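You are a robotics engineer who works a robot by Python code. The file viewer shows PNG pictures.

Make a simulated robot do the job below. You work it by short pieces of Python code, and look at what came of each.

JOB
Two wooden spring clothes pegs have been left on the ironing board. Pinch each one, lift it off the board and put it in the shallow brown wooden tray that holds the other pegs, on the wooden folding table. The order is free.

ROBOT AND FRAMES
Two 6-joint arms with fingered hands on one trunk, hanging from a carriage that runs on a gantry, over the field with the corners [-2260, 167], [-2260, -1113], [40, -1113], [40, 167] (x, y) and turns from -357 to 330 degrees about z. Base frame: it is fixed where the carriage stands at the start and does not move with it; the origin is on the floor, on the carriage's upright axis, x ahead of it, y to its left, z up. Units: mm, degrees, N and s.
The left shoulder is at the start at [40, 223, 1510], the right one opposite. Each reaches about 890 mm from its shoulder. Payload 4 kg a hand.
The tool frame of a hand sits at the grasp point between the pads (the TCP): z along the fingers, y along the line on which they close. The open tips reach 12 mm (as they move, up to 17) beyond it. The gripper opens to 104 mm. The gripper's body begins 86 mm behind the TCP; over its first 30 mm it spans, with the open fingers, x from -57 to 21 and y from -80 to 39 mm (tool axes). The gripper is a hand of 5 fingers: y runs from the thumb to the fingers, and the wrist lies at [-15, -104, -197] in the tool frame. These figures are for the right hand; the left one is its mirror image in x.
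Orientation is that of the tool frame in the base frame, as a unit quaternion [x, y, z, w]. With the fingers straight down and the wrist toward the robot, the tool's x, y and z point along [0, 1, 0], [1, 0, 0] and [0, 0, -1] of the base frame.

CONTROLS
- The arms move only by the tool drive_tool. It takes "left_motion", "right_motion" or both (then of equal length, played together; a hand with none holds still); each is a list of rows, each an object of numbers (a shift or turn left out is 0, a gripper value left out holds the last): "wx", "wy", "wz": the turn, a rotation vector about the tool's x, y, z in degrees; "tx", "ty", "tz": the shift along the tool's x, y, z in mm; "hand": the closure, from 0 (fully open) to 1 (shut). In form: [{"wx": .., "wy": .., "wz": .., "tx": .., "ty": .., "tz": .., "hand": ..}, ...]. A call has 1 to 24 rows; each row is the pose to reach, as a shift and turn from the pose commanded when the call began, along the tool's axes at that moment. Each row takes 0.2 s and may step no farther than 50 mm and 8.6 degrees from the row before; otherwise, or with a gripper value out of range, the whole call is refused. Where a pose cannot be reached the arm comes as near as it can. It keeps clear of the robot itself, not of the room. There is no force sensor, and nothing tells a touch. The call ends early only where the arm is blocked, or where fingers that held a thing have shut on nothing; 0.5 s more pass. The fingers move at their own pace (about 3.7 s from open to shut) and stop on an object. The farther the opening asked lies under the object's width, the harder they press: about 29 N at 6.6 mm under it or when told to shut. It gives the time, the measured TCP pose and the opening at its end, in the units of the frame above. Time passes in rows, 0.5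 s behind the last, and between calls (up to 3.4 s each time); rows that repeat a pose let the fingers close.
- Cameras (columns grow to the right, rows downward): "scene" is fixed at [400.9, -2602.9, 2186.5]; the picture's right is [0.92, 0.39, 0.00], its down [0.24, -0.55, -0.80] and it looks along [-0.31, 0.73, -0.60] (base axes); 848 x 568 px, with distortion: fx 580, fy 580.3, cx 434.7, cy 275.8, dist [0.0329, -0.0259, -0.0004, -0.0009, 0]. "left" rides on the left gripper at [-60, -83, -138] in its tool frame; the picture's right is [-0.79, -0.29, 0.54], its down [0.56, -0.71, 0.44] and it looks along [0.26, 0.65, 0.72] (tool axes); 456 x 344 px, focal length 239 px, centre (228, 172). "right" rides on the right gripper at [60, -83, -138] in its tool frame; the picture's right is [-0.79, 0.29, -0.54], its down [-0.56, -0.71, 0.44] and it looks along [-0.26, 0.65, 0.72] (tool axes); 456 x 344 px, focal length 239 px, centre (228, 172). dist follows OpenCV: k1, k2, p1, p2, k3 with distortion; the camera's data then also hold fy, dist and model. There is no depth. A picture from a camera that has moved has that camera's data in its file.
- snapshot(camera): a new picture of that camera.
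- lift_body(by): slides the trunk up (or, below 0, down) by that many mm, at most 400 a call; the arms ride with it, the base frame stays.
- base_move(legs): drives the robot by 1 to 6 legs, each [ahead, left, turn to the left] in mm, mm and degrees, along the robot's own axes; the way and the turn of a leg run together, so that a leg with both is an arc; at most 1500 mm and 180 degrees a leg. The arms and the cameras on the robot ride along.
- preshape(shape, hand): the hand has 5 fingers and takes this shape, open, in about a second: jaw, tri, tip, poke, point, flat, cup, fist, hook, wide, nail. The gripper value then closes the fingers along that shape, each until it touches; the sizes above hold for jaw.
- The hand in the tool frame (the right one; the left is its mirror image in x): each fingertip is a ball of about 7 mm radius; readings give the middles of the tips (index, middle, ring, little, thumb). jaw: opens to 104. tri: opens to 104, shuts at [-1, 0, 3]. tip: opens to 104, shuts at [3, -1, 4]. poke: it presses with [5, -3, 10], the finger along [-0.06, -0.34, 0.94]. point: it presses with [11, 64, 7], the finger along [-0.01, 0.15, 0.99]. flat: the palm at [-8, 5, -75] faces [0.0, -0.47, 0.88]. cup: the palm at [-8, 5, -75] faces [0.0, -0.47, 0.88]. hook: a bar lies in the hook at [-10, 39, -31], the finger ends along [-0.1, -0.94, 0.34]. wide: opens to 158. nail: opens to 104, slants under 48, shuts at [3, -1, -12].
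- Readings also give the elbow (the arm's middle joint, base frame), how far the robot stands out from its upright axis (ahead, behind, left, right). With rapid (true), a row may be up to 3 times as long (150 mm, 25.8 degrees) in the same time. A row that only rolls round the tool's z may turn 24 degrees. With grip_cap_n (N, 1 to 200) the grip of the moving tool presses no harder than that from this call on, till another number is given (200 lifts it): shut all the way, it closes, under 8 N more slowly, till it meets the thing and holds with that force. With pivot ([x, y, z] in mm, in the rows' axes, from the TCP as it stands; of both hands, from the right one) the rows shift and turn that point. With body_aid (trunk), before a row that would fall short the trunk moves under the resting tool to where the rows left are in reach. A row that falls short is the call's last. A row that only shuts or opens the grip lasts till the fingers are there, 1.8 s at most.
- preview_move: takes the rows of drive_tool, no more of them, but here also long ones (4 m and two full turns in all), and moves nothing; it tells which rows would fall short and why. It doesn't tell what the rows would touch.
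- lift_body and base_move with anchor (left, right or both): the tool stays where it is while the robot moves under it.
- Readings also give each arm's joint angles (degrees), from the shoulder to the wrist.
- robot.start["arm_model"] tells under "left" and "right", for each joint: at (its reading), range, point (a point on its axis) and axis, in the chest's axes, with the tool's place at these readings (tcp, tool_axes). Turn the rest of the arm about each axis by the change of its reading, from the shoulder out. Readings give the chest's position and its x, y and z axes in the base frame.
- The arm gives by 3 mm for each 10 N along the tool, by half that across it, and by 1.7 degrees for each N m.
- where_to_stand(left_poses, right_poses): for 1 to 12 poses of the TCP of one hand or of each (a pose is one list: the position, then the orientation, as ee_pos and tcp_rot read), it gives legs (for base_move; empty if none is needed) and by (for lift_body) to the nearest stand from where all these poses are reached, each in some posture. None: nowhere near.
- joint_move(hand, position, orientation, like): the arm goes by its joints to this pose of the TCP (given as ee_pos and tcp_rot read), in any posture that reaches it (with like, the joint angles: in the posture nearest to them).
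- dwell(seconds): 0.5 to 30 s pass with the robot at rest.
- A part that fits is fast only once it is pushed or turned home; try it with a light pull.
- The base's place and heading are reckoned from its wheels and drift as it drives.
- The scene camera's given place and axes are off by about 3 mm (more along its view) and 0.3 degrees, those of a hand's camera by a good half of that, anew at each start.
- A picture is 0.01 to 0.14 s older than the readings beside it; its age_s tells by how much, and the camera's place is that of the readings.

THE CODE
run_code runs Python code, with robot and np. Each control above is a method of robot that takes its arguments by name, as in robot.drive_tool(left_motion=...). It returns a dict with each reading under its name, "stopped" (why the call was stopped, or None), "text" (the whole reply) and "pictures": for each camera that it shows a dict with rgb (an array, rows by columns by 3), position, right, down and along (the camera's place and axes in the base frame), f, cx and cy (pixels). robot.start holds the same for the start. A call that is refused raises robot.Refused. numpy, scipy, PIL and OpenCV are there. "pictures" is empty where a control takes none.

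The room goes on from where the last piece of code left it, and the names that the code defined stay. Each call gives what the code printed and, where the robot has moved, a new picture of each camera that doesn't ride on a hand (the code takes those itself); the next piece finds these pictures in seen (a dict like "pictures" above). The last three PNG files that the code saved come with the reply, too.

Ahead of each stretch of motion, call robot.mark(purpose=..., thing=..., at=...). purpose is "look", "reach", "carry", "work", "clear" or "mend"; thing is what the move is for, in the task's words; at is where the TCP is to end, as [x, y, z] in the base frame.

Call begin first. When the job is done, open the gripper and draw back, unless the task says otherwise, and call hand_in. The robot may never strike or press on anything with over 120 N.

Request:
begin()

```text
The code runs in /workdir/runs/start0.
clock: 0.0
left_ee_pos: [645.7, 27.2, 1050.1]
left_tcp_rot: [0.701, 0.713, -0.003, 0.002]
left_opening: 103.6
left_shape: jaw
left_fingertips: [[-10.8, 58.1, 2.9], [9.7, 59.4, 4.0], [30.4, 59.0, 0.8], [55.3, 54.8, -18.0], [-0.2, -58.9, 1.9]]
left_joint angles: [31.2, -13.8, 0.0, 65.7, 163.9, 60.9, -172.5]
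left_elbow: [240.0, 140.4, 1239.4]
right_ee_pos: [385.5, -397.5, 1118.0]
right_tcp_rot: [0.707, 0.708, 0.0, -0.001]
right_opening: 103.7
right_shape: jaw
right_fingertips: [[10.6, 57.6, 2.9], [-9.6, 59.0, 3.3], [-30.4, 59.2, -0.2], [-54.6, 54.5, -18.0], [-0.4, -58.9, 2.0]]
right_joint angles: [-26.8, 54.5, 0.0, 129.6, 25.1, -58.1, 37.6]
right_elbow: [-21.3, -504.6, 1320.2]
trunk travel left (down, up): [-683.0, 117.0]
robot x, y, heading: [-0.7, 0.1, -0.1]
stands out: [722.0, 99.0, 290.0, 585.0]
chest position: [-0.2, 0.3, 1511.2]
chest axes: [[1.0, 0.0, 0.0], [0.0, 1.0, 0.0], [0.0, 0.0, 1.0]]
at 0 s; pictures: scene
```

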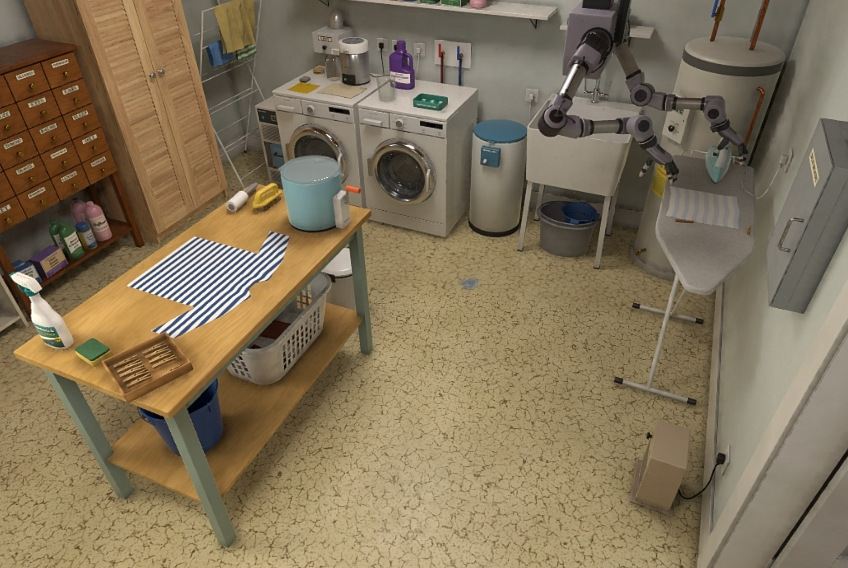

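```python
from PIL import Image
import cv2, json
print(robot.start.keys())
print(robot.start['arm_model'])
def save(p,name,scale=1,crop=None):
    im=Image.fromarray(p['rgb'])
    if crop: im=im.crop(crop)
    if scale!=1: im=im.resize((int(im.width*scale),int(im.height*scale)),Image.BICUBIC)
    im.save(name)
S=robot.snapshot(camera='scene')['pictures']['scene']
L=robot.snapshot(camera='left')['pictures']['left']
R=robot.snapshot(camera='right')['pictures']['right']
for p in (S,L,R): print({k:v for k,v in p.items() if k!='rgb'})
save(S,'s.png',5,(620,110,800,310))
save(L,'l.png',2);save(R,'r.png',2)
```

```text
dict_keys(['stopped', 'text', 'clock', 'left_ee_pos', 'left_tcp_rot', 'left_opening', 'left_shape', 'left_fingertips', 'left_joint angles', 'left_elbow', 'right_ee_pos', 'right_tcp_rot', 'right_opening', 'right_shape', 'right_fingertips', 'right_joint angles', 'right_elbow', 'trunk travel left (down, up)', 'robot x, y, heading', 'stands out', 'chest position', 'chest axes', 'pictures', 'arm_model'])
{'left': {'at': [31.2, -13.8, 0.0, 65.74, 163.86, 60.88, -172.46], 'range': [[-66.0, 170.0], [-23.0, 147.0], [0.0, 0.0], [2.0, 144.0], [-164.0, 164.0], [-115.0, 115.0], [-172.0, 172.0]], 'point': [[40.0, 152.4, 0.0], [40.0, 223.0, 0.0], [91.9, 198.4, -85.7], [239.0, 140.9, -270.2], [339.8, 124.6, -286.6], [541.4, 41.9, -263.7], [574.4, 42.2, -307.7]], 'axis': [[0.0, -1.0, 0.0], [0.8554, 0.0, 0.518], [0.0, 0.0, 0.0], [-0.1236, -0.9711, 0.2041], [-0.9865, 0.098, -0.131], [0.0889, 0.9933, 0.0736], [-0.6, -0.0056, 0.8]], 'slides': [False, False, False, False, False, False, False], 'tcp': [645.6, 27.5, -461.1], 'tool_axes': [[-0.0162, 0.9999, -0.0052], [0.9999, 0.0162, -0.0023], [-0.0022, -0.0052, -1.0]]}, 'right': {'at': [-26.83, 54.47, 0.0, 129.61, 25.06, -58.13, 37.62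], 'range': [[-66.0, 170.0], [-23.0, 147.0], [0.0, 0.0], [2.0, 144.0], [-164.0, 164.0], [-115.0, 115.0], [-172.0, 172.0]], 'point': [[40.0, -152.3, 0.0], [40.0, -223.0, 0.0], [12.9, -307.0, -53.5], [-23.2, -503.1, -192.1], [72.3, -470.8, -214.6], [282.4, -411.3, -195.2], [315.5, -411.3, -239.1]], 'axis': [[0.0, -1.0, 0.0], [-0.8924, 0.0, 0.4513], [0.0, 0.0, 0.0], [0.3673, -0.5811, 0.7263], [0.8547, 0.5189, -0.0171], [0.4881, -0.7919, 0.3669], [0.6014, 0.0006, -0.7989]], 'slides': [False, False, False, False, False, False, False], 'tcp': [386.7, -396.2, -392.5], 'tool_axes': [[-0.0005, 1.0, 0.0003], [1.0, 0.0005, -0.0005], [-0.0005, 0.0003, -1.0]]}}
{'position': array([  400.9, -2602.9,  2186.5]), 'right': array([0.9195, 0.3932, 0.    ]), 'down': array([ 0.2373, -0.5549, -0.7973]), 'along': array([-0.3135,  0.7331, -0.6035]), 'f': 580.0, 'cx': 434.7, 'cy': 275.8, 'fy': 580.3, 'dist': array([ 0.0329, -0.0259, -0.0004, -0.0009,  0.    ]), 'model': 'radial', 'age_s': 0.103}
{'position': array([ 562.7,  -35.5, 1188.6]), 'right': array([-0.2767, -0.7965, -0.5376]), 'down': array([-0.7159,  0.544 , -0.4375]), 'along': array([ 0.641 ,  0.2638, -0.7208]), 'f': 239.2, 'cx': 228.0, 'cy': 172.0, 'age_s': 0.102}
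{'position': array([ 303.5, -335.6, 1256.3]), 'right': array([ 0.2883, -0.7891,  0.5424]), 'down': array([-0.7065, -0.5577, -0.4357]), 'along': array([ 0.6463, -0.2576, -0.7182]), 'f': 239.2, 'cx': 228.0, 'cy': 172.0, 'age_s': 0.093}
at 0 s; pictures: s.png, l.png, r.png
```

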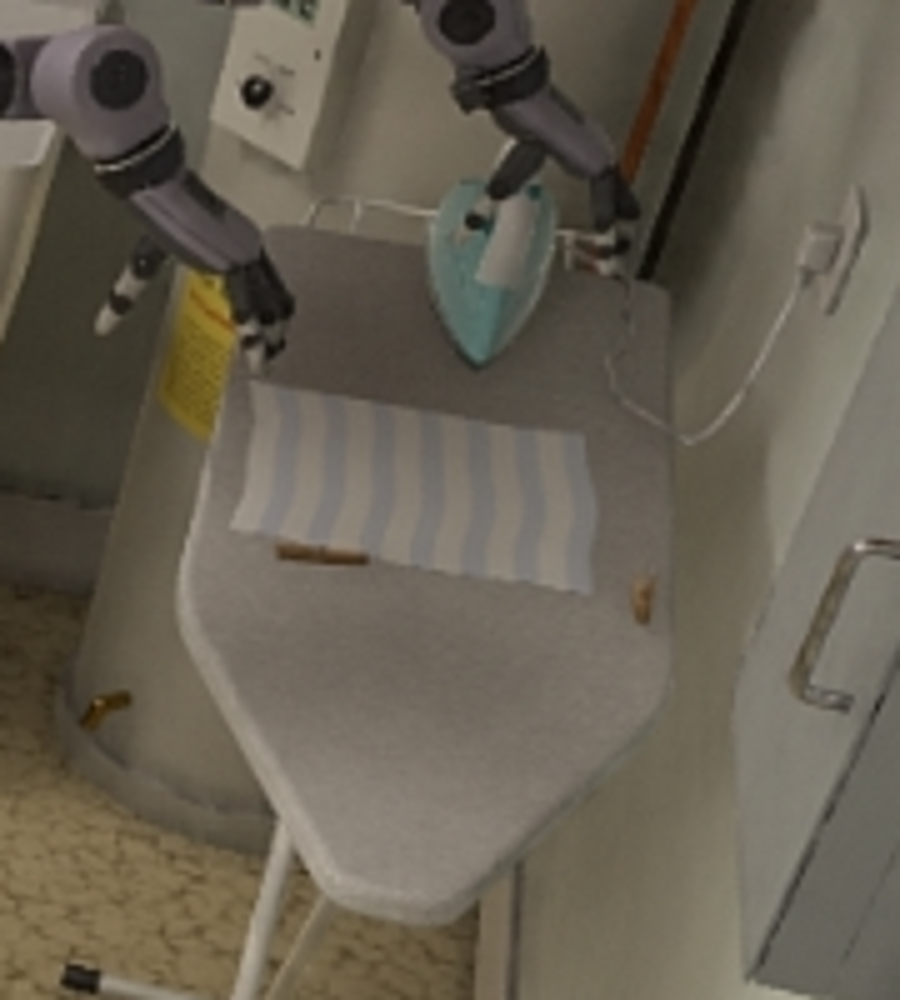

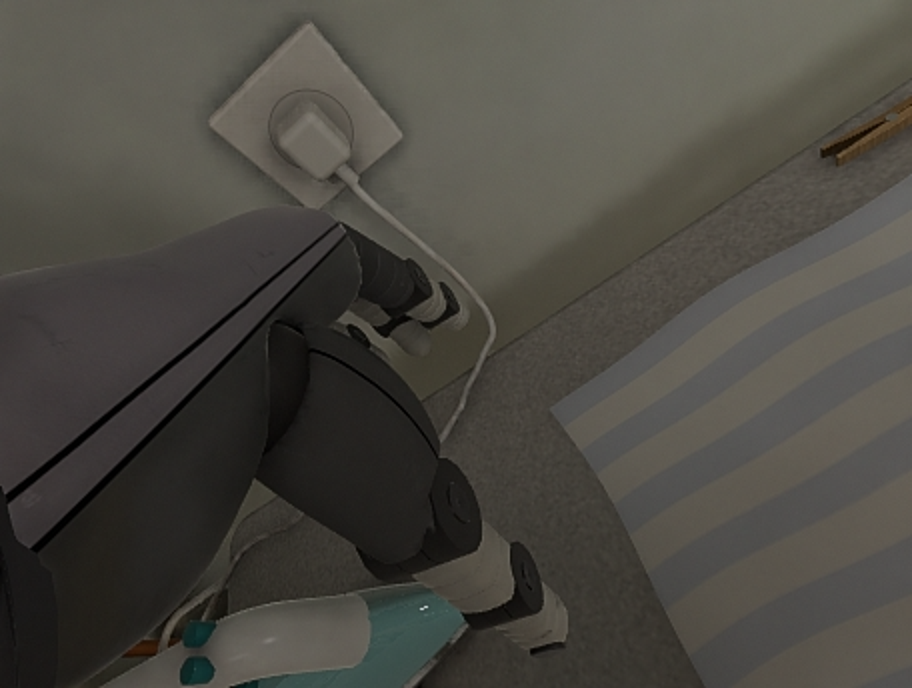

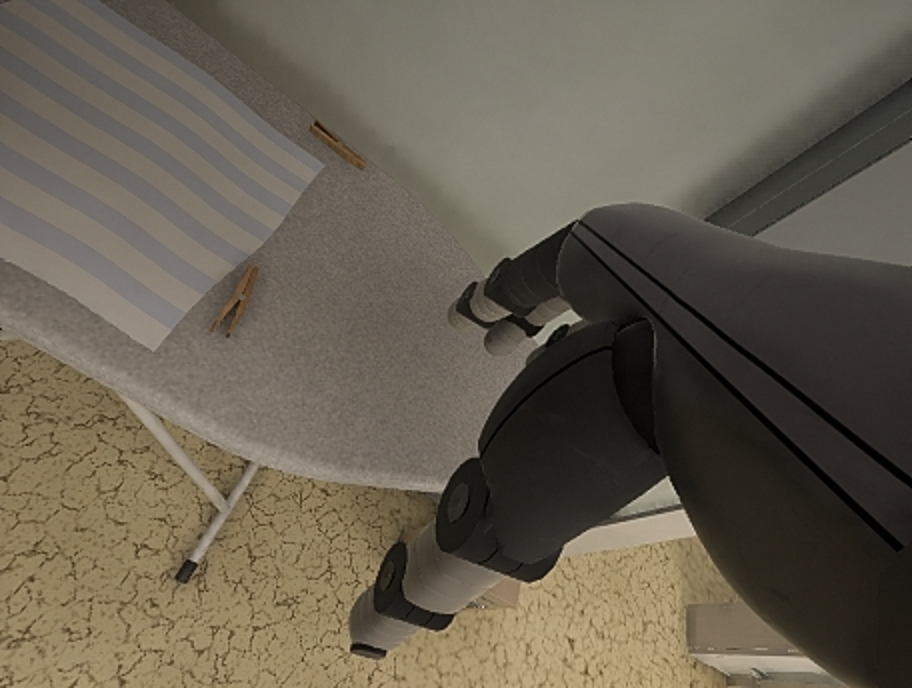

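```python
def zoom(p,name,crop,scale,gain=1.0):
    a=np.clip(p['rgb'].astype(float)*gain,0,255).astype(np.uint8)
    im=Image.fromarray(a).crop(crop); im=im.resize((im.width*scale,im.height*scale),Image.BICUBIC); im.save(name)
zoom(R,'a.png',(90,45,200,185),8,1.5)
zoom(S,'b.png',(660,200,770,250),10,1.3)
zoom(S,'c.png',(60,310,220,420),7,1.2)
```

```text
at 0 s; pictures: a.png, b.png, c.png
```

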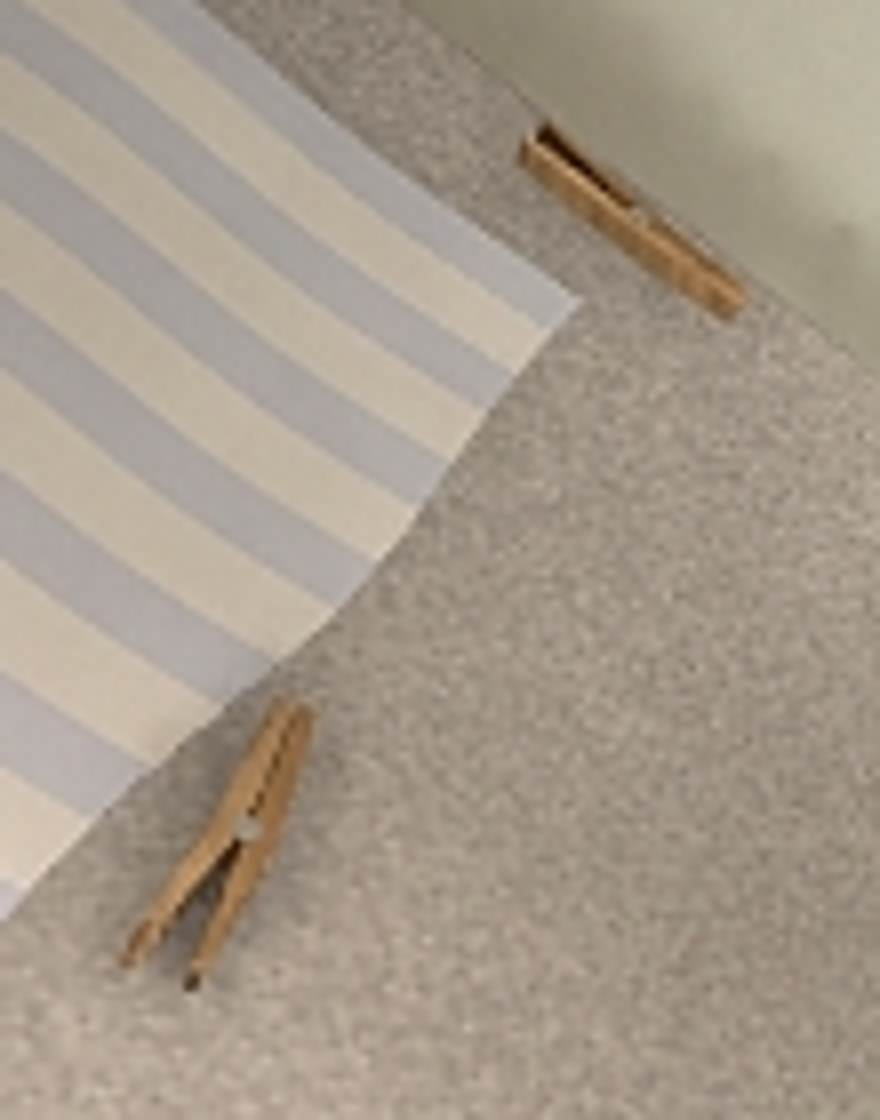

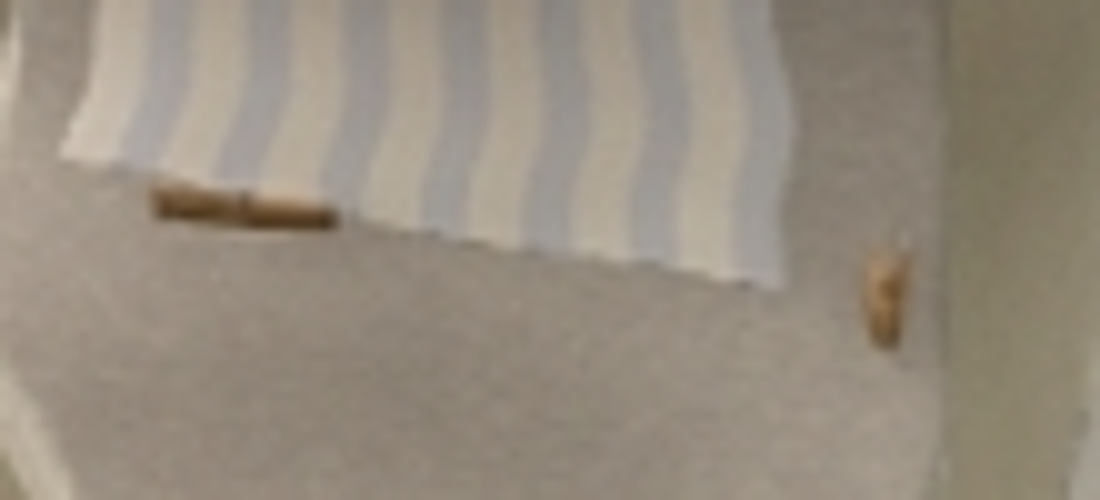

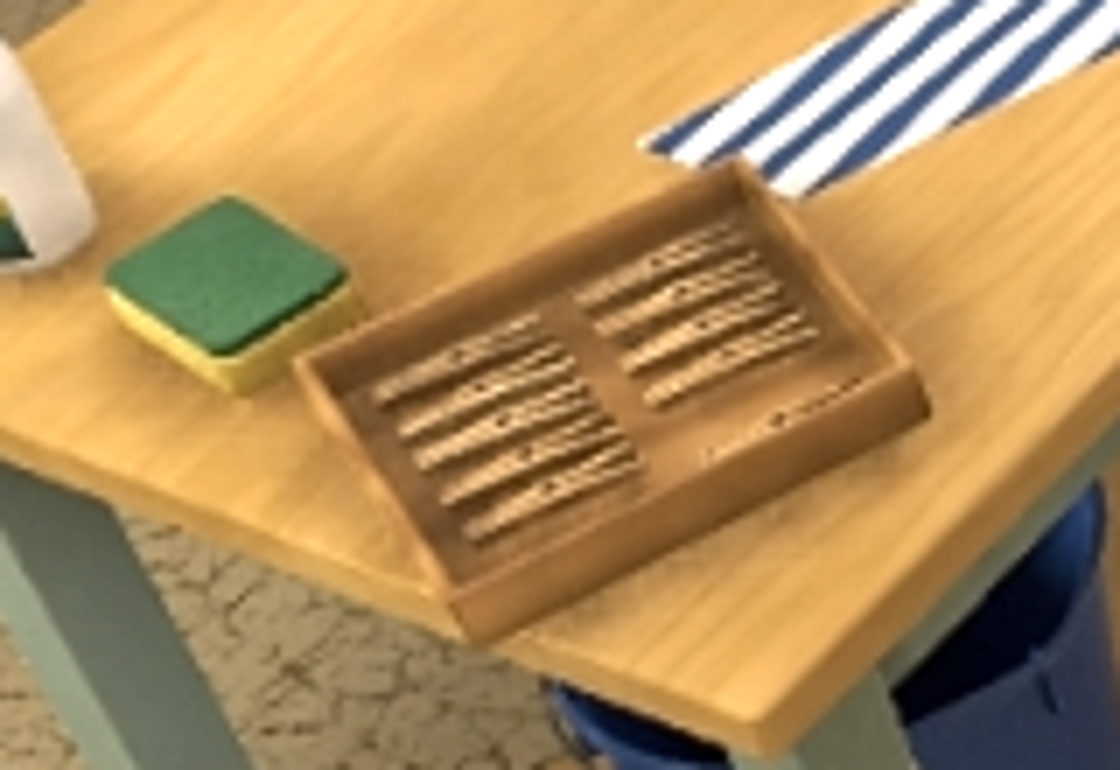

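```python
from scipy.spatial.transform import Rotation as Rot
np.set_printoptions(precision=1,suppress=True)
def ray(p,u,v):
    x=(u-p['cx'])/p['f']; y=(v-p['cy'])/p.get('fy',p['f'])
    if 'dist' in p:
        K=np.array([[p['f'],0,p['cx']],[0,p['fy'],p['cy']],[0,0,1]])
        x,y=cv2.undistortPoints(np.array([[[u,v]]],float),K,np.array(p['dist']))[0,0]
    d=x*np.array(p['right'])+y*np.array(p['down'])+np.array(p['along'])
    return np.array(p['position']),d/np.linalg.norm(d)
def onz(p,u,v,z):
    o,d=ray(p,u,v); return o+d*(z-o[2])/d[2]
def tri(*obs):
    A=np.zeros((3,3));b=np.zeros(3);rs=[ray(*o) for o in obs]
    for o,d in rs:
        M=np.eye(3)-np.outer(d,d);A+=M;b+=M@o
    X=np.linalg.solve(A,b)
    return X,np.array([np.linalg.norm(np.cross(X-o,d)) for o,d in rs])
def proj(p,X):
    X=np.atleast_2d(X).astype(float)-p['position']
    c=np.stack([X@p['right'],X@p['down'],X@p['along']],1)
    x=c[:,0]/c[:,2];y=c[:,1]/c[:,2]
    if 'dist' in p:
        k1,k2,p1,p2,k3=p['dist'];r2=x*x+y*y;k=1+k1*r2+k2*r2**2+k3*r2**3
        x,y=x*k+2*p1*x*y+p2*(r2+2*x*x),y*k+p1*(r2+2*y*y)+2*p2*x*y
    return np.stack([x*p['f']+p['cx'],y*p.get('fy',p['f'])+p['cy']],1)
r=lambda x,y:(R,90+x/8,45+y/8)
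s=lambda x,y:(S,660+x/10,200+y/10)
print('springA',tri(r(247,828),s(243,198)))
print('tipA',tri(r(296,703),s(338,212)))
print('springB',tri(r(636,213),s(888,290)), tri(r(636,213),(L,447,59)))
print('tipB',tri(r(742,300),s(886,340)))
print('cloth corner',tri(r(582,300),s(783,290)))
print('cloth corner2',tri((R,77,175),s(60,156)))
print('cloth corner3',tri((L,275,204.5),(S,620+583/5,110+435/5)))
zoom(L,'a.png',(390,30,456,100),12,2)
zoom(S,'b.png',(0,130,424,568),2,1.0)
zoom(S,'c.png',(520,0,848,430),3,1.2)
```

```text
springA (array([ 537.8, -275.2,  898.4]), array([5., 5.]))
tipA (array([ 575.2, -264.4,  893.7]), array([5.6, 5.6]))
springB (array([ 786.5, -240.6,  892.6]), array([5.2, 5.2])) (array([ 772.7, -244.6,  897.2]), array([0.2, 0.2]))
tipB (array([ 786.4, -277.7,  890.9]), array([4.8, 4.8]))
cloth corner (array([ 748.8, -245.5,  886.3]), array([5.1, 5.1]))
cloth corner2 (array([ 464.6, -254.1,  890.8]), array([4.6, 4.6]))
cloth corner3 (array([733.9,  26.6, 892.9]), array([6.9, 6.9]))
at 0 s; pictures: a.png, b.png, c.png
```

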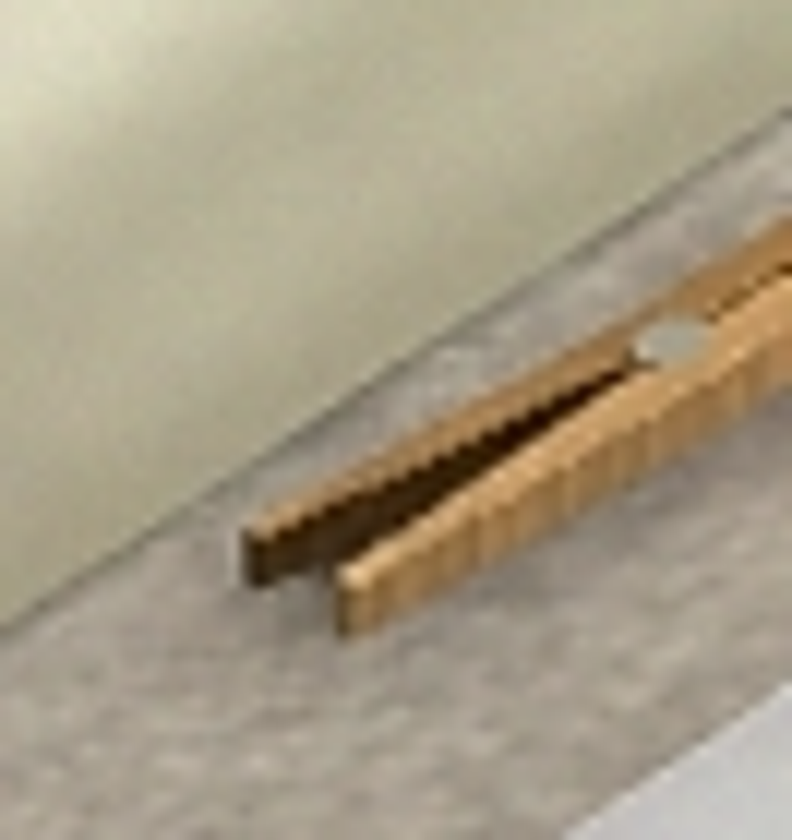

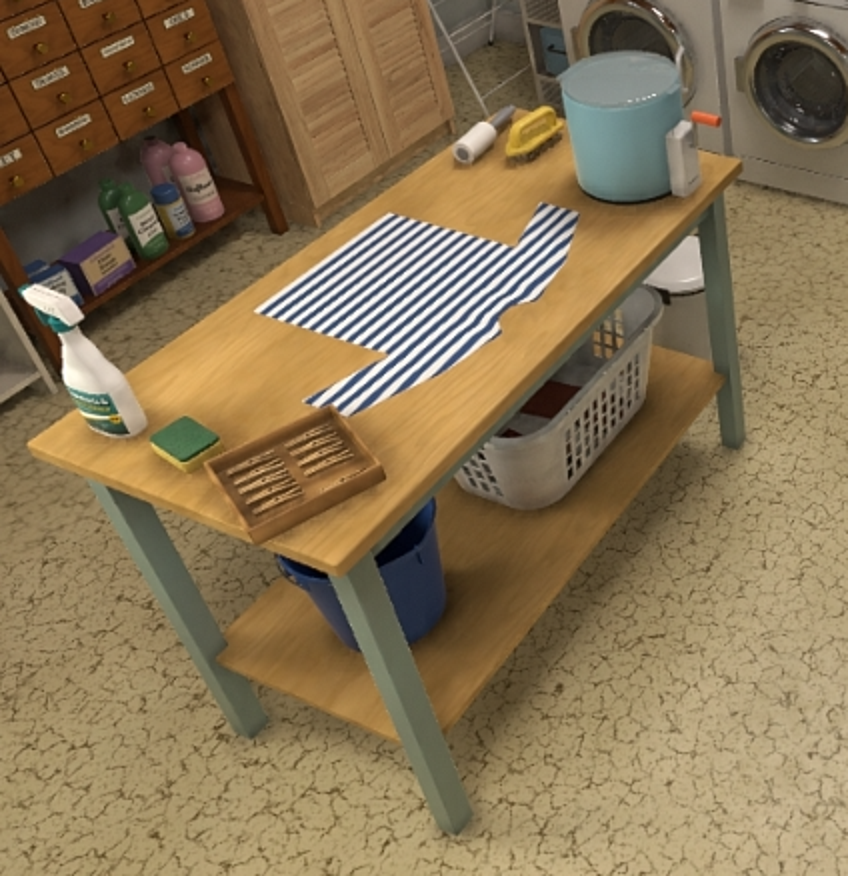

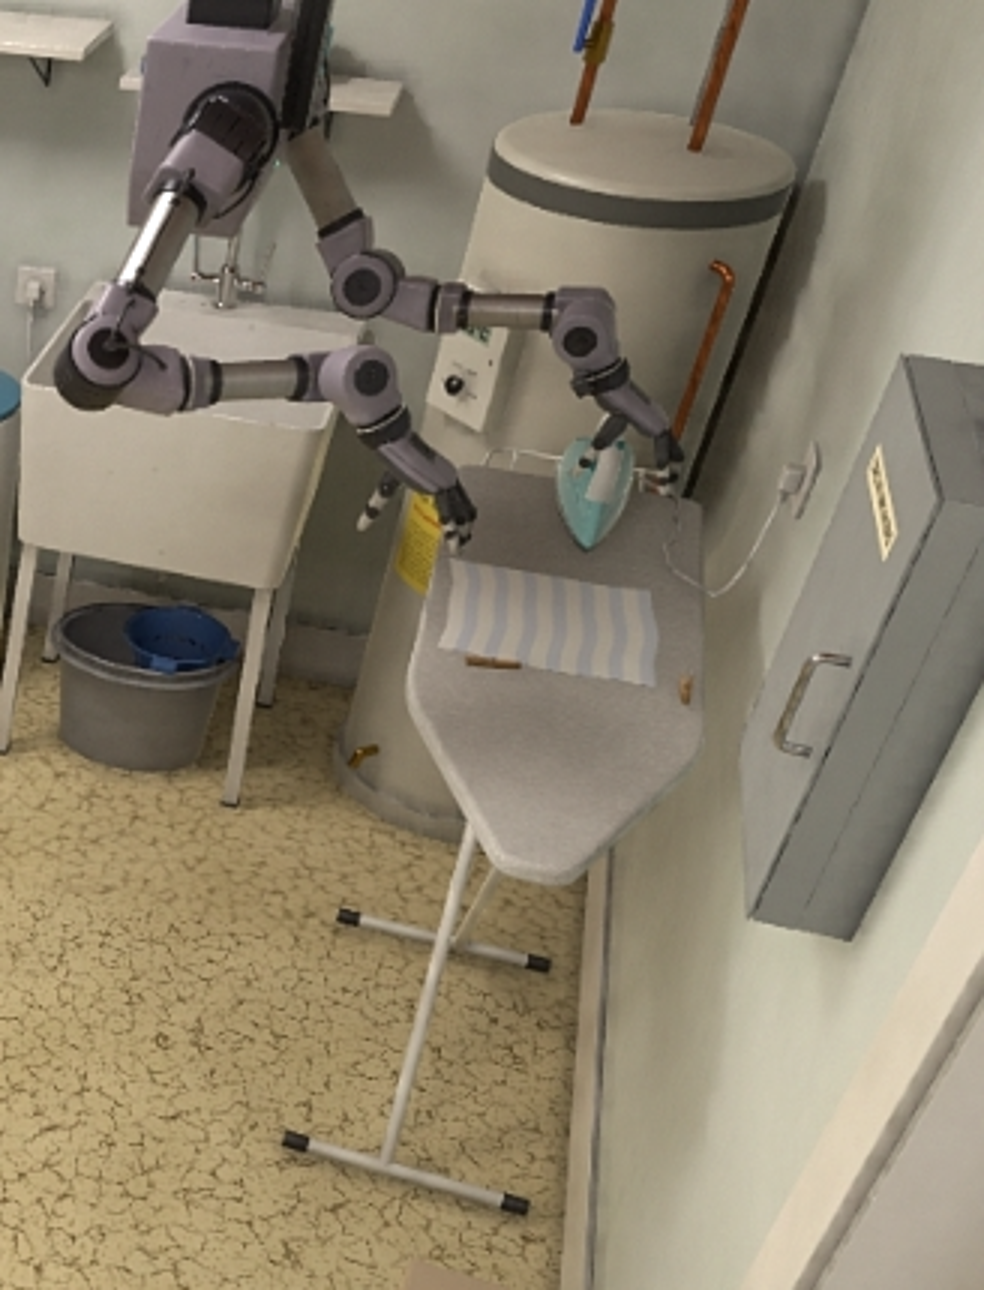

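```python
l=lambda x,y:(L,390+x/12,30+y/12)
print('B spring',tri(r(636,213),l(673,342)))
print('B tail far',tri(r(549,121),l(252,527)))
print('B tail near',tri(r(527,138),l(350,575)))
zt=897
for n,o in dict(Aspring=r(247,828),Atip=r(296,703),At1=r(122,963),At2=r(190,985),Bspring=r(636,213),Btip=r(742,298),Bt1=r(549,121),Bt2=r(527,138)).items(): print(n,onz(*o,zt))
print('cloth edge',[onz(*r(*q),889) for q in [(582,300),(420,510),(335,610),(270,665),(150,765),(5,915)]])
print('board far edge',[onz(*r(*q),888) for q in [(410,0),(600,160),(878,365)]],[onz(*l(*q),888) for q in [(0,630),(790,110)]])
c=lambda x,y:(S,520+x/3,y/3)
print('plug',tri((L,153,57),c(806,480)))
print('wall floor',onz(*c(570,1200),0),onz(*c(585,900),0))
b=lambda x,y:(S,x/2,130+y/2)
print('leg feet',onz(*b(455,833),0),onz(*b(250,738),0),onz(*b(738,450),0))
for z in (800,850,880,900,920):
    print(z,[onz(*b(*q),z) for q in [(335,567),(28,443),(742,160)]], onz(*b(356,570),z-30))
```

```text
B spring (array([ 773.9, -244.5,  896.8]), array([0.6, 0.6]))
B tail far (array([ 785.3, -210.7,  894.5]), array([0.5, 0.5]))
B tail near (array([ 772.1, -210.7,  895.5]), array([0.7, 0.7]))
Aspring [ 533.  -276.7  897. ]
Atip [ 566.1 -267.2  897. ]
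At1 [ 492.5 -276.2  897. ]
At2 [ 496.1 -288.1  897. ]
Bspring [ 772.7 -244.5  897. ]
Btip [ 771.9 -280.4  897. ]
Bt1 [ 781.2 -211.5  897. ]
Bt2 [ 769.1 -211.1  897. ]
cloth edge [array([ 738.1, -248.7,  889. ]), array([ 640. , -256.4,  889. ]), array([ 599.7, -258.2,  889. ]), array([ 576.6, -256.4,  889. ]), array([ 538.2, -253.2,  889. ]), array([ 492.5, -253.5,  889. ])]
board far edge [array([ 797.5, -160.7,  888. ]), array([ 793.6, -225.2,  888. ]), array([ 798.8, -320.9,  888. ])] [array([ 798.1, -191.9,  888. ]), array([ 798. , -277.5,  888. ])]
plug (array([ 880.8,   40.6, 1091.6]), array([4.5, 4.5]))
wall floor [ 884.7 -339.     0. ] [876.8 485.1   0. ]
leg feet [ -788.9 -1844.8     0. ] [-1307.5 -1846.3     0. ] [-781.6 -721.1    0. ]
800 [array([ -786.7, -1862.4,   800. ]), array([-1447.5, -1858. ,   800. ]), array([-791.2, -569. ,  800. ])] [ -778.8 -1838.5   770. ]
850 [array([ -743.8, -1889.1,   850. ]), array([-1380.8, -1884.8,   850. ]), array([-748.2, -642.4,  850. ])] [ -737.1 -1865.5   820. ]
880 [array([ -718.1, -1905.1,   880. ]), array([-1340.9, -1900.9,   880. ]), array([-722.4, -686.4,  880. ])] [ -712.1 -1881.7   850. ]
900 [array([ -701. , -1915.8,   900. ]), array([-1314.2, -1911.7,   900. ]), array([-705.2, -715.7,  900. ])] [ -695.5 -1892.4   870. ]
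920 [array([ -683.9, -1926.5,   920. ]), array([-1287.5, -1922.4,   920. ]), array([-688. , -745.1,  920. ])] [ -678.8 -1903.2   890. ]
at 0 s; pictures: none, as the robot has not moved
```

```python
t=lambda x,y:(S,60+x/7,310+y/7)
print('bottom',[onz(*t(*q),840) for q in [(475,645),(930,412)]])
for z in (865,870,875): print(z,[onz(*t(*q),z) for q in [(452,602),(917,368),(735,158),(295,360)]])
for q in [(462,353),(485,385),(505,418),(530,452),(550,487),(660,260),(683,290),(705,323),(735,360),(780,420)]: print(onz(*t(*q),855))
print('spray',onz(*b(120,425),840),'sponge',onz(*b(185,437),870))
AM=robot.start['arm_model']
def fk(h,q,allp=False):
    m=AM[h];Rm=np.eye(3);tt=np.zeros(3);pts=[]
    for i in range(7):
        a=np.array(m['axis'][i]);p=np.array(m['point'][i])
        pts.append(Rm@p+tt)
        if np.linalg.norm(a)<.1: continue
        Ri=Rot.from_rotvec(a/np.linalg.norm(a)*np.radians(q[i]-m['at'][i])).as_matrix()
        tt=Rm@(p-Ri@p)+tt;Rm=Rm@Ri
    P=Rm@np.array(m['tcp'])+tt;O=Rm@np.array(m['tool_axes']).T
    return (P,O,np.array(pts)) if allp else (P,O)
from scipy.optimize import least_squares
IDX=[0,1,3,4,5,6]
def ik(h,P,O,q0,bounded=True):
    rg=np.array(AM[h]['range'])[IDX]
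    def f(x):
        q=np.zeros(7);q[IDX]=x;p,o=fk(h,q)
        return np.r_[p-P,200*Rot.from_matrix(o@O.T).as_rotvec()]
    x0=np.clip(np.array(q0,float)[IDX],rg[:,0]+.01,rg[:,1]-.01)
    so=least_squares(f,x0,bounds=(rg[:,0],rg[:,1]) if bounded else (-np.inf,np.inf))
    q=np.zeros(7);q[IDX]=so.x
    return q,np.linalg.norm(so.fun)
def Odown(a):
    a=np.radians(a);y=np.array([np.cos(a),np.sin(a),0]);z=np.array([0,0,-1.]);return np.stack([np.cross(y,z),y,z],1)
def Rz(a): return Rot.from_euler('z',a,degrees=True).as_matrix()
def ikw(h,P,O,base,q0,**k):
    x,y,th,z=base
    return ik(h,Rz(-th)@(np.array(P)-[x,y,z]),Rz(-th)@O,q0,**k)
qL=AM['left']['at'];qR=AM['right']['at']
for base in [(0,0,0,1511),(0,0,0,1400),(0,-200,0,1400),(40,-300,0,1400),(40,-400,0,1400),(40,-400,0,1350),(40,-200,-20,1400),(40,-100,-25,1400),(0,0,-30,1400),(40,-300,-10,1400)]:
    print(base)
    print('  R A',*ikw('right',[533,-277,885],Odown(101.8),base,qR))
    print('  R B',*ikw('right',[773,-244,885],Odown(-2.7),base,qR))
    print('  L B',*ikw('left',[773,-244,885],Odown(-2.7),base,qL),*ikw('left',[773,-244,885],Odown(-2.7),base,[30,0,0,60,0,-60,0]))
    print('  L A',*ikw('left',[533,-277,885],Odown(-78.2),base,qL),*ikw('left',[533,-277,885],Odown(-78.2),base,[30,0,0,60,0,-60,0]))
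```

```text
bottom [array([ -891. , -1896.2,   840. ]), array([ -809.1, -1715.1,   840. ])]
865 [array([ -894. , -1895.5,   865. ]), array([ -810.8, -1712.6,   865. ]), array([ -986.3, -1637.3,   865. ]), array([-1068.7, -1816.4,   865. ])]
870 [array([ -889.1, -1898.1,   870. ]), array([ -806.2, -1716. ,   870. ]), array([ -981.1, -1641. ,   870. ]), array([-1063.2, -1819.4,   870. ])]
875 [array([ -884.2, -1900.8,   875. ]), array([ -801.6, -1719.4,   875. ]), array([ -975.8, -1644.7,   875. ]), array([-1057.6, -1822.4,   875. ])]
[-1014.6 -1778.1   855. ]
[ -989.6 -1789.1   855. ]
[ -965.8 -1800.9   855. ]
[ -939.9 -1812.2   855. ]
[ -916.  -1824.5   855. ]
[ -977.6 -1697.3   855. ]
[ -953.3 -1708.4   855. ]
[ -928.3 -1720.9   855. ]
[ -898.6 -1733.7   855. ]
[ -853.2 -1754.7   855. ]
spray [-1294.2 -1791.1   840. ] sponge [-1137.9 -1788.8   870. ]
(0, 0, 0, 1511)
  R A [  45.3    8.4    0.    17.9   40.8  -75.9 -122.4] 23.441959631560636
  R B [ 48.   -2.4   0.    8.5 -16.3 -12.2  18.4] 96.23834409713967
  L B [  47.   -23.     0.    15.9  142.    16.2 -141.7] 199.7539091822652 [  47.   -23.     0.    15.9  142.    16.2 -141.7] 199.75390963026717
  L A [  44.5  -23.     0.     5.8   67.4  -35.5 -115.5] 134.60294943318624 [  44.5  -23.     0.     5.8   67.4  -35.5 -115.5] 134.60294967217095
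(0, 0, 0, 1400)
  R A [  37.1   10.6    0.    52.4   44.  -100.9 -104.8] 1.299924595252999e-12
  R B [ 56.5  -2.8   0.    8.7 -11.3 -23.5  13.3] 40.351543451186686
  L B [  54.3  -23.     0.    14.   156.3   20.3 -152.9] 151.93502154450726 [  54.3  -23.     0.    14.   156.3   20.3 -152.9] 151.9350215818737
  L A [  55.2  -23.     0.     2.    64.8  -46.4 -103.5] 126.23235613327304 [  55.2  -23.     0.     2.    64.8  -46.4 -103.5] 126.23235613476474
(0, -200, 0, 1400)
  R A [ 34.1 -10.4   0.   58.   28.3 -95.7 -93.6] 5.799247594647203e-13
  R B [ 55.9 -16.7   0.    2.4 -47.2 -21.3  51.8] 58.51184523545721
  L B [  55.7  -14.2    0.    14.3  156.7   26.  -157. ] 74.22675355460932 [ 55.  -21.8   0.    2.  -54.5 -19.6  56.1] 79.06477272168381
  L A [  46.6  -23.     0.     2.   115.6   -0.1 -172. ] 169.6166666846384 [ 33.5 -23.    0.   51.3  20.  -74.4 -71. ] 21.724805487925074
(40, -300, 0, 1400)
  R A [ 27.8 -22.6   0.   63.3  17.2 -93.4 -89.8] 3.3558938285319244e-10
  R B [ 53.2 -23.    0.    2.  -60.3 -22.5  65.6] 55.90075667501447
  L B [  56.7   -7.9    0.    11.1  164.    28.3 -165.5] 23.21373884956371 [ 55.4 -16.7   0.    4.3 -35.2 -23.9  35.6] 25.110636786311872
  L A [  47.1  -23.     0.     2.   116.4   21.6 -172. ] 214.35487486008765 [ 18.1 -19.8   0.   79.7  16.6 -87.6 -72.8] 6.471397410950458e-13
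(40, -400, 0, 1400)
  R A [ 59.  -23.    0.    2.   36.9 -65.  -98.8] 36.67793388110743
  R B [  48.6  -23.     0.     2.  -102.6  -11.8  106.8] 103.56562692693335
  L B [  61.2   -1.5    0.     2.   164.    23.7 -167.1] 27.862877067168448 [ 56.   -9.3   0.    7.7 -16.2 -26.2  15.4] 11.919284307545816
  L A [ 17.2  -6.5   0.   85.   29.7 -92.5 -72.9] 2.125273797743882e-13 [ 17.2  -6.5   0.   85.   29.7 -92.5 -72.9] 4.554294681571412e-13
(40, -400, 0, 1350)
  R A [ 63.5 -23.    0.    2.   38.4 -71.8 -95.5] 50.01324225385285
  R B [ 59.8 -23.    0.    6.3  -4.7 -23.2  18.1] 120.47002082536297
  L B [  65.8   -2.1    0.     2.   164.    31.3 -167.8] 29.505439429443776 [ 51.8  -9.8   0.   26.9 -11.8 -42.5   9.1] 2.4494431922993233e-12
  L A [  18.    -7.2    0.    93.    29.5 -100.1  -68.4] 1.4440777377736646e-13 [  18.    -7.2    0.    93.    29.5 -100.1  -68.4] 3.352739863532172e-13
(40, -200, -20, 1400)
  R A [  59.9  -23.     0.     2.    31.7  -74.3 -111.9] 24.521451745163567
  R B [  52.9  -23.     0.    12.4  164.    21.2 -171.9] 85.60361169736377
  L B [  44.6    1.6    0.    36.3  164.    46.2 -155.2] 10.03006868473569 [ 44.9  -7.9   0.   27.5 -28.5 -40.6  37.7] 2.1277892714909729e-13
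  L A [  -8.3  -14.5    0.    81.3  122.9    0.2 -172. ] 212.65710239098735 [ 10.8 -13.2   0.   91.5  17.9 -82.2 -57.3] 2.82633312858115e-13
(40, -100, -25, 1400)
  R A [  55.2  -22.1    0.    14.5   22.8  -82.9 -112.2] 5.63523989981328
  R B [ 56.3 -23.    0.    8.4  28.3 -19.  -34.7] 117.84822326654593
  L B [  56.5   -0.9    0.    14.4  156.8   37.7 -142.8] 4.866653902216193 [ 55.9  -9.7   0.    2.6 -45.3 -31.5  62.3] 9.520691319732768
  L A [  54.5  -19.7    0.     2.   139.3   37.7 -172. ] 167.85981541999516 [ 15.4 -19.3   0.   82.7  10.  -75.  -52.5] 2.3943704693519e-13
(0, 0, -30, 1400)
  R A [  57.9  -19.4    0.    14.4   22.5  -79.4 -118.9] 51.84966729232524
  R B [ 56.7 -23.    0.   10.7  23.2 -18.1 -34.3] 146.52254855561378
  L B [  57.4   -1.3    0.    15.   152.3   33.9 -134.4] 56.96056061013012 [ 56.7  -9.    0.    2.  -52.2 -27.4  73.1] 62.29145058348411
  L A [  56.6  -17.3    0.     2.   143.1   27.6 -172. ] 123.62851780869737 [ 29.7 -18.3   0.   60.4   9.4 -63.4 -45.1] 3.079684385636349e-11
(40, -300, -10, 1400)
  R A [  59.2  -23.     0.     2.    34.4  -70.6 -105.2] 32.2198761380265
  R B [ 55.6 -23.    0.    7.6  19.1 -17.9 -14.4] 129.75741019271405
  L B [  61.2    0.5    0.     2.   164.    27.4 -160.3] 12.98437451438489 [ 48.3  -8.7   0.   21.9 -22.5 -35.8  26.2] 2.1568063298099257e-13
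  L A [ 12.2 -10.    0.   90.9  24.  -88.  -64.9] 3.0947236309409445e-13 [ 12.2 -10.    0.   90.9  24.  -88.  -64.9] 2.6710324661194425e-13
at 0 s; pictures: none, as the robot has not moved
```

```python
def margin(h,q):
    rg=np.array(AM[h]['range'])[IDX];x=np.array(q)[IDX];m=np.minimum(x-rg[:,0],rg[:,1]-x); m[2]-=14; return m.min()
res=[]
for y in (0,-50,-100,-150,-200):
  for th in (-5,-10,-15,-20,-25):
    for z in (1300,1340,1380):
        base=(35,y,th,z);ms=[];qs=[]
        for h,P,a,q0 in (('right',[533,-277],101.8,[37,0,0,55,35,-100,-100]),('left',[773,-244],-2.7,[45,-5,0,40,150,45,-145])):
            for zz in (890,980):
                q,e=ikw(h,P+[zz],Odown(a),base,q0);ms.append(margin(h,q) if e<.5 else -e);qs.append(q)
        res.append((min(ms),base,qs))
res.sort(key=lambda x:-x[0])
for m,bs,qs in res[:8]: print(round(m,1),bs,*qs)
print('trunk bottom', [ (onz(*c(235,235),z)) for z in (1250,1300,1350)])
print('iron tip',onz(*c(587,548),888), 'iron top', tri((L,100,328),c(605,447)))
print('pot',onz(*b(625,200),840),onz(*b(575,172),840),[onz(*b(622,77),z) for z in (1020,1060,1100)])
```

```text
-7.8 (35, -50, -25, 1340) [  52.   -19.2    0.    34.3   23.2 -100.7 -108.3] [  51.9  -21.     0.    50.2   24.5 -115.   -99.9] [  62.4   -4.7    0.    14.9  155.3   44.8 -141.6] [  55.9   -5.1    0.    43.8  160.3   66.5 -151.8]
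-9.0 (35, -200, -10, 1380) [  33.2  -21.3    0.    59.8   19.1 -100.5  -96.2] [  34.7  -23.     0.    73.5   21.3 -114.6  -89. ] [  58.3   -6.5    0.    13.7  162.1   35.4 -157.1] [  51.3   -8.     0.    43.5  164.    59.2 -163.8]
-9.8 (35, -150, -15, 1380) [  37.7  -20.2    0.    52.5   20.4 -100.3 -100.7] [  37.6  -23.     0.    68.8   20.2 -115.   -93.4] [  58.4   -6.1    0.    14.2  158.7   37.1 -150.6] [  51.7   -6.7    0.    43.3  163.9   60.  -160.1]
-13.0 (35, -100, -20, 1380) [  44.7  -19.1    0.    40.4   22.   -97.7 -105.9] [  42.5  -21.7    0.    60.7   21.7 -114.2  -97.9] [  58.6   -5.4    0.    14.7  155.8   38.5 -144.7] [  53.5   -6.     0.    40.6  161.5   60.1 -154.7]
-15.7 (35, -100, -25, 1380) [  57.4  -22.5    0.    14.6   23.5  -85.7 -110.6] [  50.   -23.     0.    44.9   25.  -108.9 -101.2] [  54.7   -0.8    0.    22.4  159.8   44.1 -146.8] [  48.    -0.9    0.    51.6  164.    65.5 -154.9]
-18.5 (35, -50, -25, 1380) [  58.3  -18.2    0.    15.    24.9  -87.6 -114. ] [  49.6  -20.5    0.    48.    23.1 -111.1 -103.2] [  58.8   -4.5    0.    15.   153.6   39.6 -139.4] [  56.8   -5.     0.    34.9  159.1   59.  -148.8]
-19.5 (35, -100, -20, 1340) [  42.6  -20.3    0.    51.4   21.3 -106.  -102.2] [  46.2  -22.1    0.    59.5   22.8 -115.   -94.6] [  60.4   -5.7    0.    18.3  158.1   45.6 -147.9] [  53.3   -6.2    0.    48.1  162.4   67.1 -157. ]
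-20.9 (35, 0, -25, 1300) [  54.2  -15.1    0.    39.1   26.2 -108.2 -108. ] [  63.9  -15.4    0.    35.3   30.3 -115.  -102.3] [  65.7   -8.4    0.    15.3  153.2   47.9 -139.1] [  70.6   -8.9    0.    21.6  156.6   61.1 -144.5]
trunk bottom [array([  20.4,  291.9, 1250. ]), array([  40.7,  137.4, 1300. ]), array([  61. ,  -17.2, 1350. ])]
iron tip [650.7 152.8 888. ] iron top (array([ 631.7,  183.9, 1039.1]), array([1.8, 1.8]))
pot [-907.7 -874.3  840. ] [-1071.9  -820.1   840. ] [array([-1011.3,  -682. ,  1020. ]), array([-962.9, -747.8, 1060. ]), array([-914.5, -813.7, 1100. ])]
at 0 s; pictures: none, as the robot has not moved
```

```python
res=[]
for y in (-50,-100,-150,-200,-250):
  for th in (-25,-30,-35,-40,-45,-50):
    for z in (1421,):
        base=(30,y,th,z);ms=[];qs=[]
        for zz in (882,980):
            q,e=ikw('left',[773,-244,zz],Odown(-2.7),base,[45,-5,0,40,150,45,-145]);ms.append(margin('left',q) if e<.5 else -e);qs.append(q)
        res.append((min(ms),base,qs))
res.sort(key=lambda x:-x[0])
for m,bs,qs in res[:10]: print(round(m,1),bs,*qs)
q=qR
for f in np.linspace(0,1,6):
    P=np.array([385.5,-397.5,1028])*(1-f)+f*np.array([533,-277,940])
    q,e=ikw('right',P,Odown(101.8*f),(0,0,0,1421),q);print(P,q,round(e,1))
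print(ikw('right',[533,-277,880],Odown(101.8),(0,0,0,1421),q))
# tray stands
for nm,h,P,q0 in (('R far','right',[-891,-1836],[37,0,0,55,35,-100,-60]),('R near','right',[-877,-1743],[37,0,0,55,35,-100,-60]),('L near','left',[-877,-1743],[45,-5,0,40,150,45,-145]),('L far','left',[-891,-1836],[45,-5,0,40,150,45,-145])):
    res=[]
    for x in range(-1400,-650,100):
        for th in (-30,-50,-70,-90,-110,-130):
            for z in (1421,1350):
                base=(x,-1105,th,z);ms=[];qs=[]
                for zz in (840,940):
                    q,e=ikw(h,P+[zz],Odown(-24.5),base,q0);ms.append(margin(h,q) if e<.5 else -e);qs.append(q)
                res.append((min(ms),base,qs))
    res.sort(key=lambda x:-x[0]);print(nm)
    for m,bs,qs in res[:8]: print(round(m,1),bs,*qs)
```

```text
-7.1 (30, -100, -30, 1421) [  54.4    4.2    0.    13.9  158.9   34.9 -141.6] [  44.7    4.     0.    50.4  164.    62.  -150.8]
-11.8 (30, -50, -40, 1421) [  50.3   10.     0.    21.3  161.7   41.1 -138.1] [  41.9   10.2    0.    55.1  164.    66.3 -144.2]
-11.9 (30, -150, -25, 1421) [  54.3    3.5    0.    13.5  161.9   33.3 -147.8] [  43.6    2.5    0.    52.2  164.    61.6 -154.7]
-12.4 (30, -50, -35, 1421) [  54.5    5.2    0.    14.3  156.6   36.2 -136.1] [  46.6    5.6    0.    47.   164.    61.7 -146.9]
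-15.8 (30, -100, -35, 1421) [  46.1    8.9    0.    29.   164.    43.3 -143.6] [  40.1    8.6    0.    58.2  164.    66.3 -148. ]
-20.2 (30, -150, -30, 1421) [  45.     7.5    0.    30.9  164.    43.  -147.4] [  39.1    7.     0.    59.9  164.    65.8 -151.8]
-21.3 (30, -100, -25, 1421) [  54.5   -0.4    0.    14.4  156.1   33.4 -141.6] [  50.    -0.5    0.    40.3  163.5   56.6 -152.5]
-21.7 (30, -50, -45, 1421) [  41.6   14.4    0.    36.3  164.    49.1 -136.6] [  37.4   15.     0.    61.6  164.    70.3 -140.9]
-24.9 (30, -200, -25, 1421) [  46.     6.3    0.    28.7  164.    41.  -151.1] [  38.9    5.6    0.    60.2  164.    64.8 -155.7]
-25.2 (30, -100, -40, 1421) [  39.1   12.9    0.    40.9  164.    49.7 -140.2] [  35.9   13.3    0.    64.6  164.    70.1 -144.5]
[ 385.5 -397.5 1028. ] [-27.6  55.4   0.  129.6  24.8 -57.2  38.6] 0.0
[ 415.  -373.4 1010.4] [-15.2  45.6   0.  123.2  42.2 -61.7   3.3] 0.0
[ 444.5 -349.3  992.8] [ -2.8  36.8   0.  113.6  54.7 -72.6 -26.5] 0.0
[ 474.  -325.2  975.2] [  9.6  27.8   0.  100.7  59.  -86.6 -51.6] 0.0
[ 503.5 -301.1  957.6] [ 22.   19.2   0.   84.1  55.8 -99.3 -74.8] 0.0
[ 533. -277.  940.] [  35.5   11.4    0.    61.4   46.1 -106.3  -99.5] 0.0
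(array([  39.7,   10. ,    0. ,   42.9,   42.6,  -95.7, -109.5]), np.float64(5.946347386101424e-13))
R far
47.0 (-1100, -1105, -30, 1350) [ 18.7  33.1   0.   66.1  44.7 -53.6 -22.9] [ 16.4  40.7   0.   83.   46.3 -64.6 -11. ]
46.4 (-800, -1105, -50, 1350) [ 15.2  40.5   0.   66.4  65.7 -60.1 -48.5] [ 10.8  50.7   0.   83.6  69.6 -65.  -33.8]
44.3 (-1000, -1105, -30, 1421) [  8.6  38.7   0.   60.3  60.9 -42.8 -35.6] [ -1.7  50.4   0.   82.5  60.  -47.5 -15.3]
44.2 (-700, -1105, -50, 1350) [  9.7  50.6   0.   60.2  82.5 -58.3 -60.1] [ -1.5  65.9   0.   78.7  92.  -55.3 -45.2]
41.9 (-900, -1105, -50, 1350) [ 23.9  28.6   0.   64.1  50.5 -62.2 -43.6] [ 22.4  34.6   0.   81.4  51.7 -73.1 -30.8]
39.8 (-900, -1105, -30, 1421) [ -6.1  49.2   0.   64.7  80.3 -36.8 -42.5] [-26.2  69.7   0.   86.3  84.3 -26.5 -19.1]
37.4 (-1000, -1105, -50, 1350) [ 34.5  17.4   0.   53.4  38.3 -60.  -42.5] [ 33.1  20.4   0.   72.5  36.9 -74.8 -31.5]
37.1 (-1000, -1105, -30, 1350) [  0.8  46.5   0.   77.2  59.3 -46.6 -20.4] [ -7.7  62.5   0.   92.9  64.5 -46.7  -4. ]
R near
39.0 (-1200, -1105, -30, 1350) [ 22.3  16.    0.   70.7  22.5 -57.3 -12.8] [ 23.3  19.3   0.   86.4  23.1 -73.1  -6.7]
39.0 (-700, -1105, -70, 1421) [ 23.8  21.4   0.   56.8  53.7 -64.7 -67.1] [ 19.   26.6   0.   80.   53.8 -76.  -51.1]
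37.7 (-1100, -1105, -30, 1421) [  8.8  23.1   0.   73.   32.9 -47.1 -16.6] [  5.4  29.9   0.   92.3  33.  -60.5  -4.9]
36.9 (-1200, -1105, -30, 1421) [ 25.8  13.9   0.   53.1  24.6 -44.3 -19.8] [ 22.   17.    0.   76.   22.4 -62.1 -10.8]
35.1 (-900, -1105, -50, 1421) [  8.9  22.3   0.   75.9  44.2 -55.  -38.6] [  5.9  28.8   0.   94.9  44.1 -66.2 -25. ]
34.8 (-700, -1105, -50, 1421) [ -9.5  47.3   0.   75.8  80.9 -44.2 -53.7] [-25.9  68.7   0.   95.2  89.  -32.9 -35.6]
34.3 (-1000, -1105, -50, 1350) [ 17.5  12.5   0.   81.   29.8 -66.  -30. ] [ 19.5  15.3   0.   95.7  30.2 -80.7 -21.8]
33.8 (-1000, -1105, -50, 1421) [ 19.6  10.8   0.   65.8  31.8 -54.6 -37.6] [ 17.5  13.3   0.   85.9  29.6 -70.3 -27.4]
L near
18.5 (-1100, -1105, -90, 1350) [  37.5   -3.9    0.    53.7  142.2   77.9 -108.8] [  36.8   -4.5    0.    73.   142.5   92.8 -120. ]
16.6 (-900, -1105, -110, 1421) [ 41.9  -3.5   0.   32.6 139.2  76.9 -81.8] [ 33.4  -4.2   0.   66.5 139.3  96.2 -98.2]
14.2 (-1000, -1105, -110, 1421) [ 28.8   6.1   0.   55.3 148.2  80.6 -92.9] [  26.     7.5    0.    78.   149.8   97.6 -103.4]
9.7 (-1200, -1105, -90, 1350) [  36.6    6.7    0.    54.8  152.    74.7 -114.2] [  36.4    7.9    0.    73.   154.3   90.6 -122.9]
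9.2 (-900, -1105, -110, 1350) [ 34.1  -3.9   0.   60.  139.7  91.8 -94.5] [  34.2   -4.9    0.    78.3  137.   105.8 -106.5]
7.8 (-800, -1105, -130, 1421) [ 33.8   7.4   0.   46.5 149.9  88.6 -76.1] [ 29.4   8.9   0.   72.4 150.  107.2 -87.2]
7.1 (-1000, -1105, -110, 1350) [  26.1    7.1    0.    72.7  149.7   93.1 -100.6] [  27.9    8.4    0.    88.2  149.2  107.9 -110. ]
7.1 (-1000, -1105, -90, 1350) [ 43.8 -13.5   0.   40.7 133.6  77.7 -98.7] [  39.8  -15.9    0.    65.5  132.4   92.5 -113.6]
L far
4.9 (-1100, -1105, -110, 1350) [  43.2   16.5    0.    40.6  155.6   75.9 -100.8] [  40.5   19.3    0.    63.   159.1   93.9 -109.4]
2.8 (-900, -1105, -130, 1350) [ 37.2  20.4   0.   49.6 159.2  90.4 -87.2] [ 36.2  23.9   0.   69.  161.2 107.2 -94.9]
-1.3 (-1000, -1105, -110, 1350) [ 57.1   6.8   0.   16.7 145.1  70.3 -89. ] [  46.4    8.     0.    55.8  149.1   94.5 -104.7]
-5.1 (-900, -1105, -130, 1421) [ 49.   17.8   0.   15.2 152.7  68.1 -77.4] [ 36.   21.5   0.   56.7 160.2  95.9 -89.6]
-7.4 (-800, -1105, -130, 1350) [ 57.1  10.9   0.   16.1 148.7  78.3 -76.4] [ 48.7  12.4   0.   50.6 150.6 102.5 -90. ]
-12.9 (-1200, -1105, -110, 1350) [  40.    26.1    0.    40.7  164.    71.1 -106.1] [  38.9   28.3    0.    60.2  164.    89.7 -111.9]
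-14.1 (-1200, -1105, -110, 1421) [ 48.1  23.6   0.   14.3 156.1  50.8 -97.7] [  38.9   26.6    0.    47.7  164.    77.3 -107.6]
-15.9 (-1100, -1105, -110, 1421) [ 49.9  15.1   0.   15.6 149.7  56.7 -90.8] [  41.1   17.4    0.    49.4  157.2   82.  -103.8]
at 0 s; pictures: none, as the robot has not moved
```

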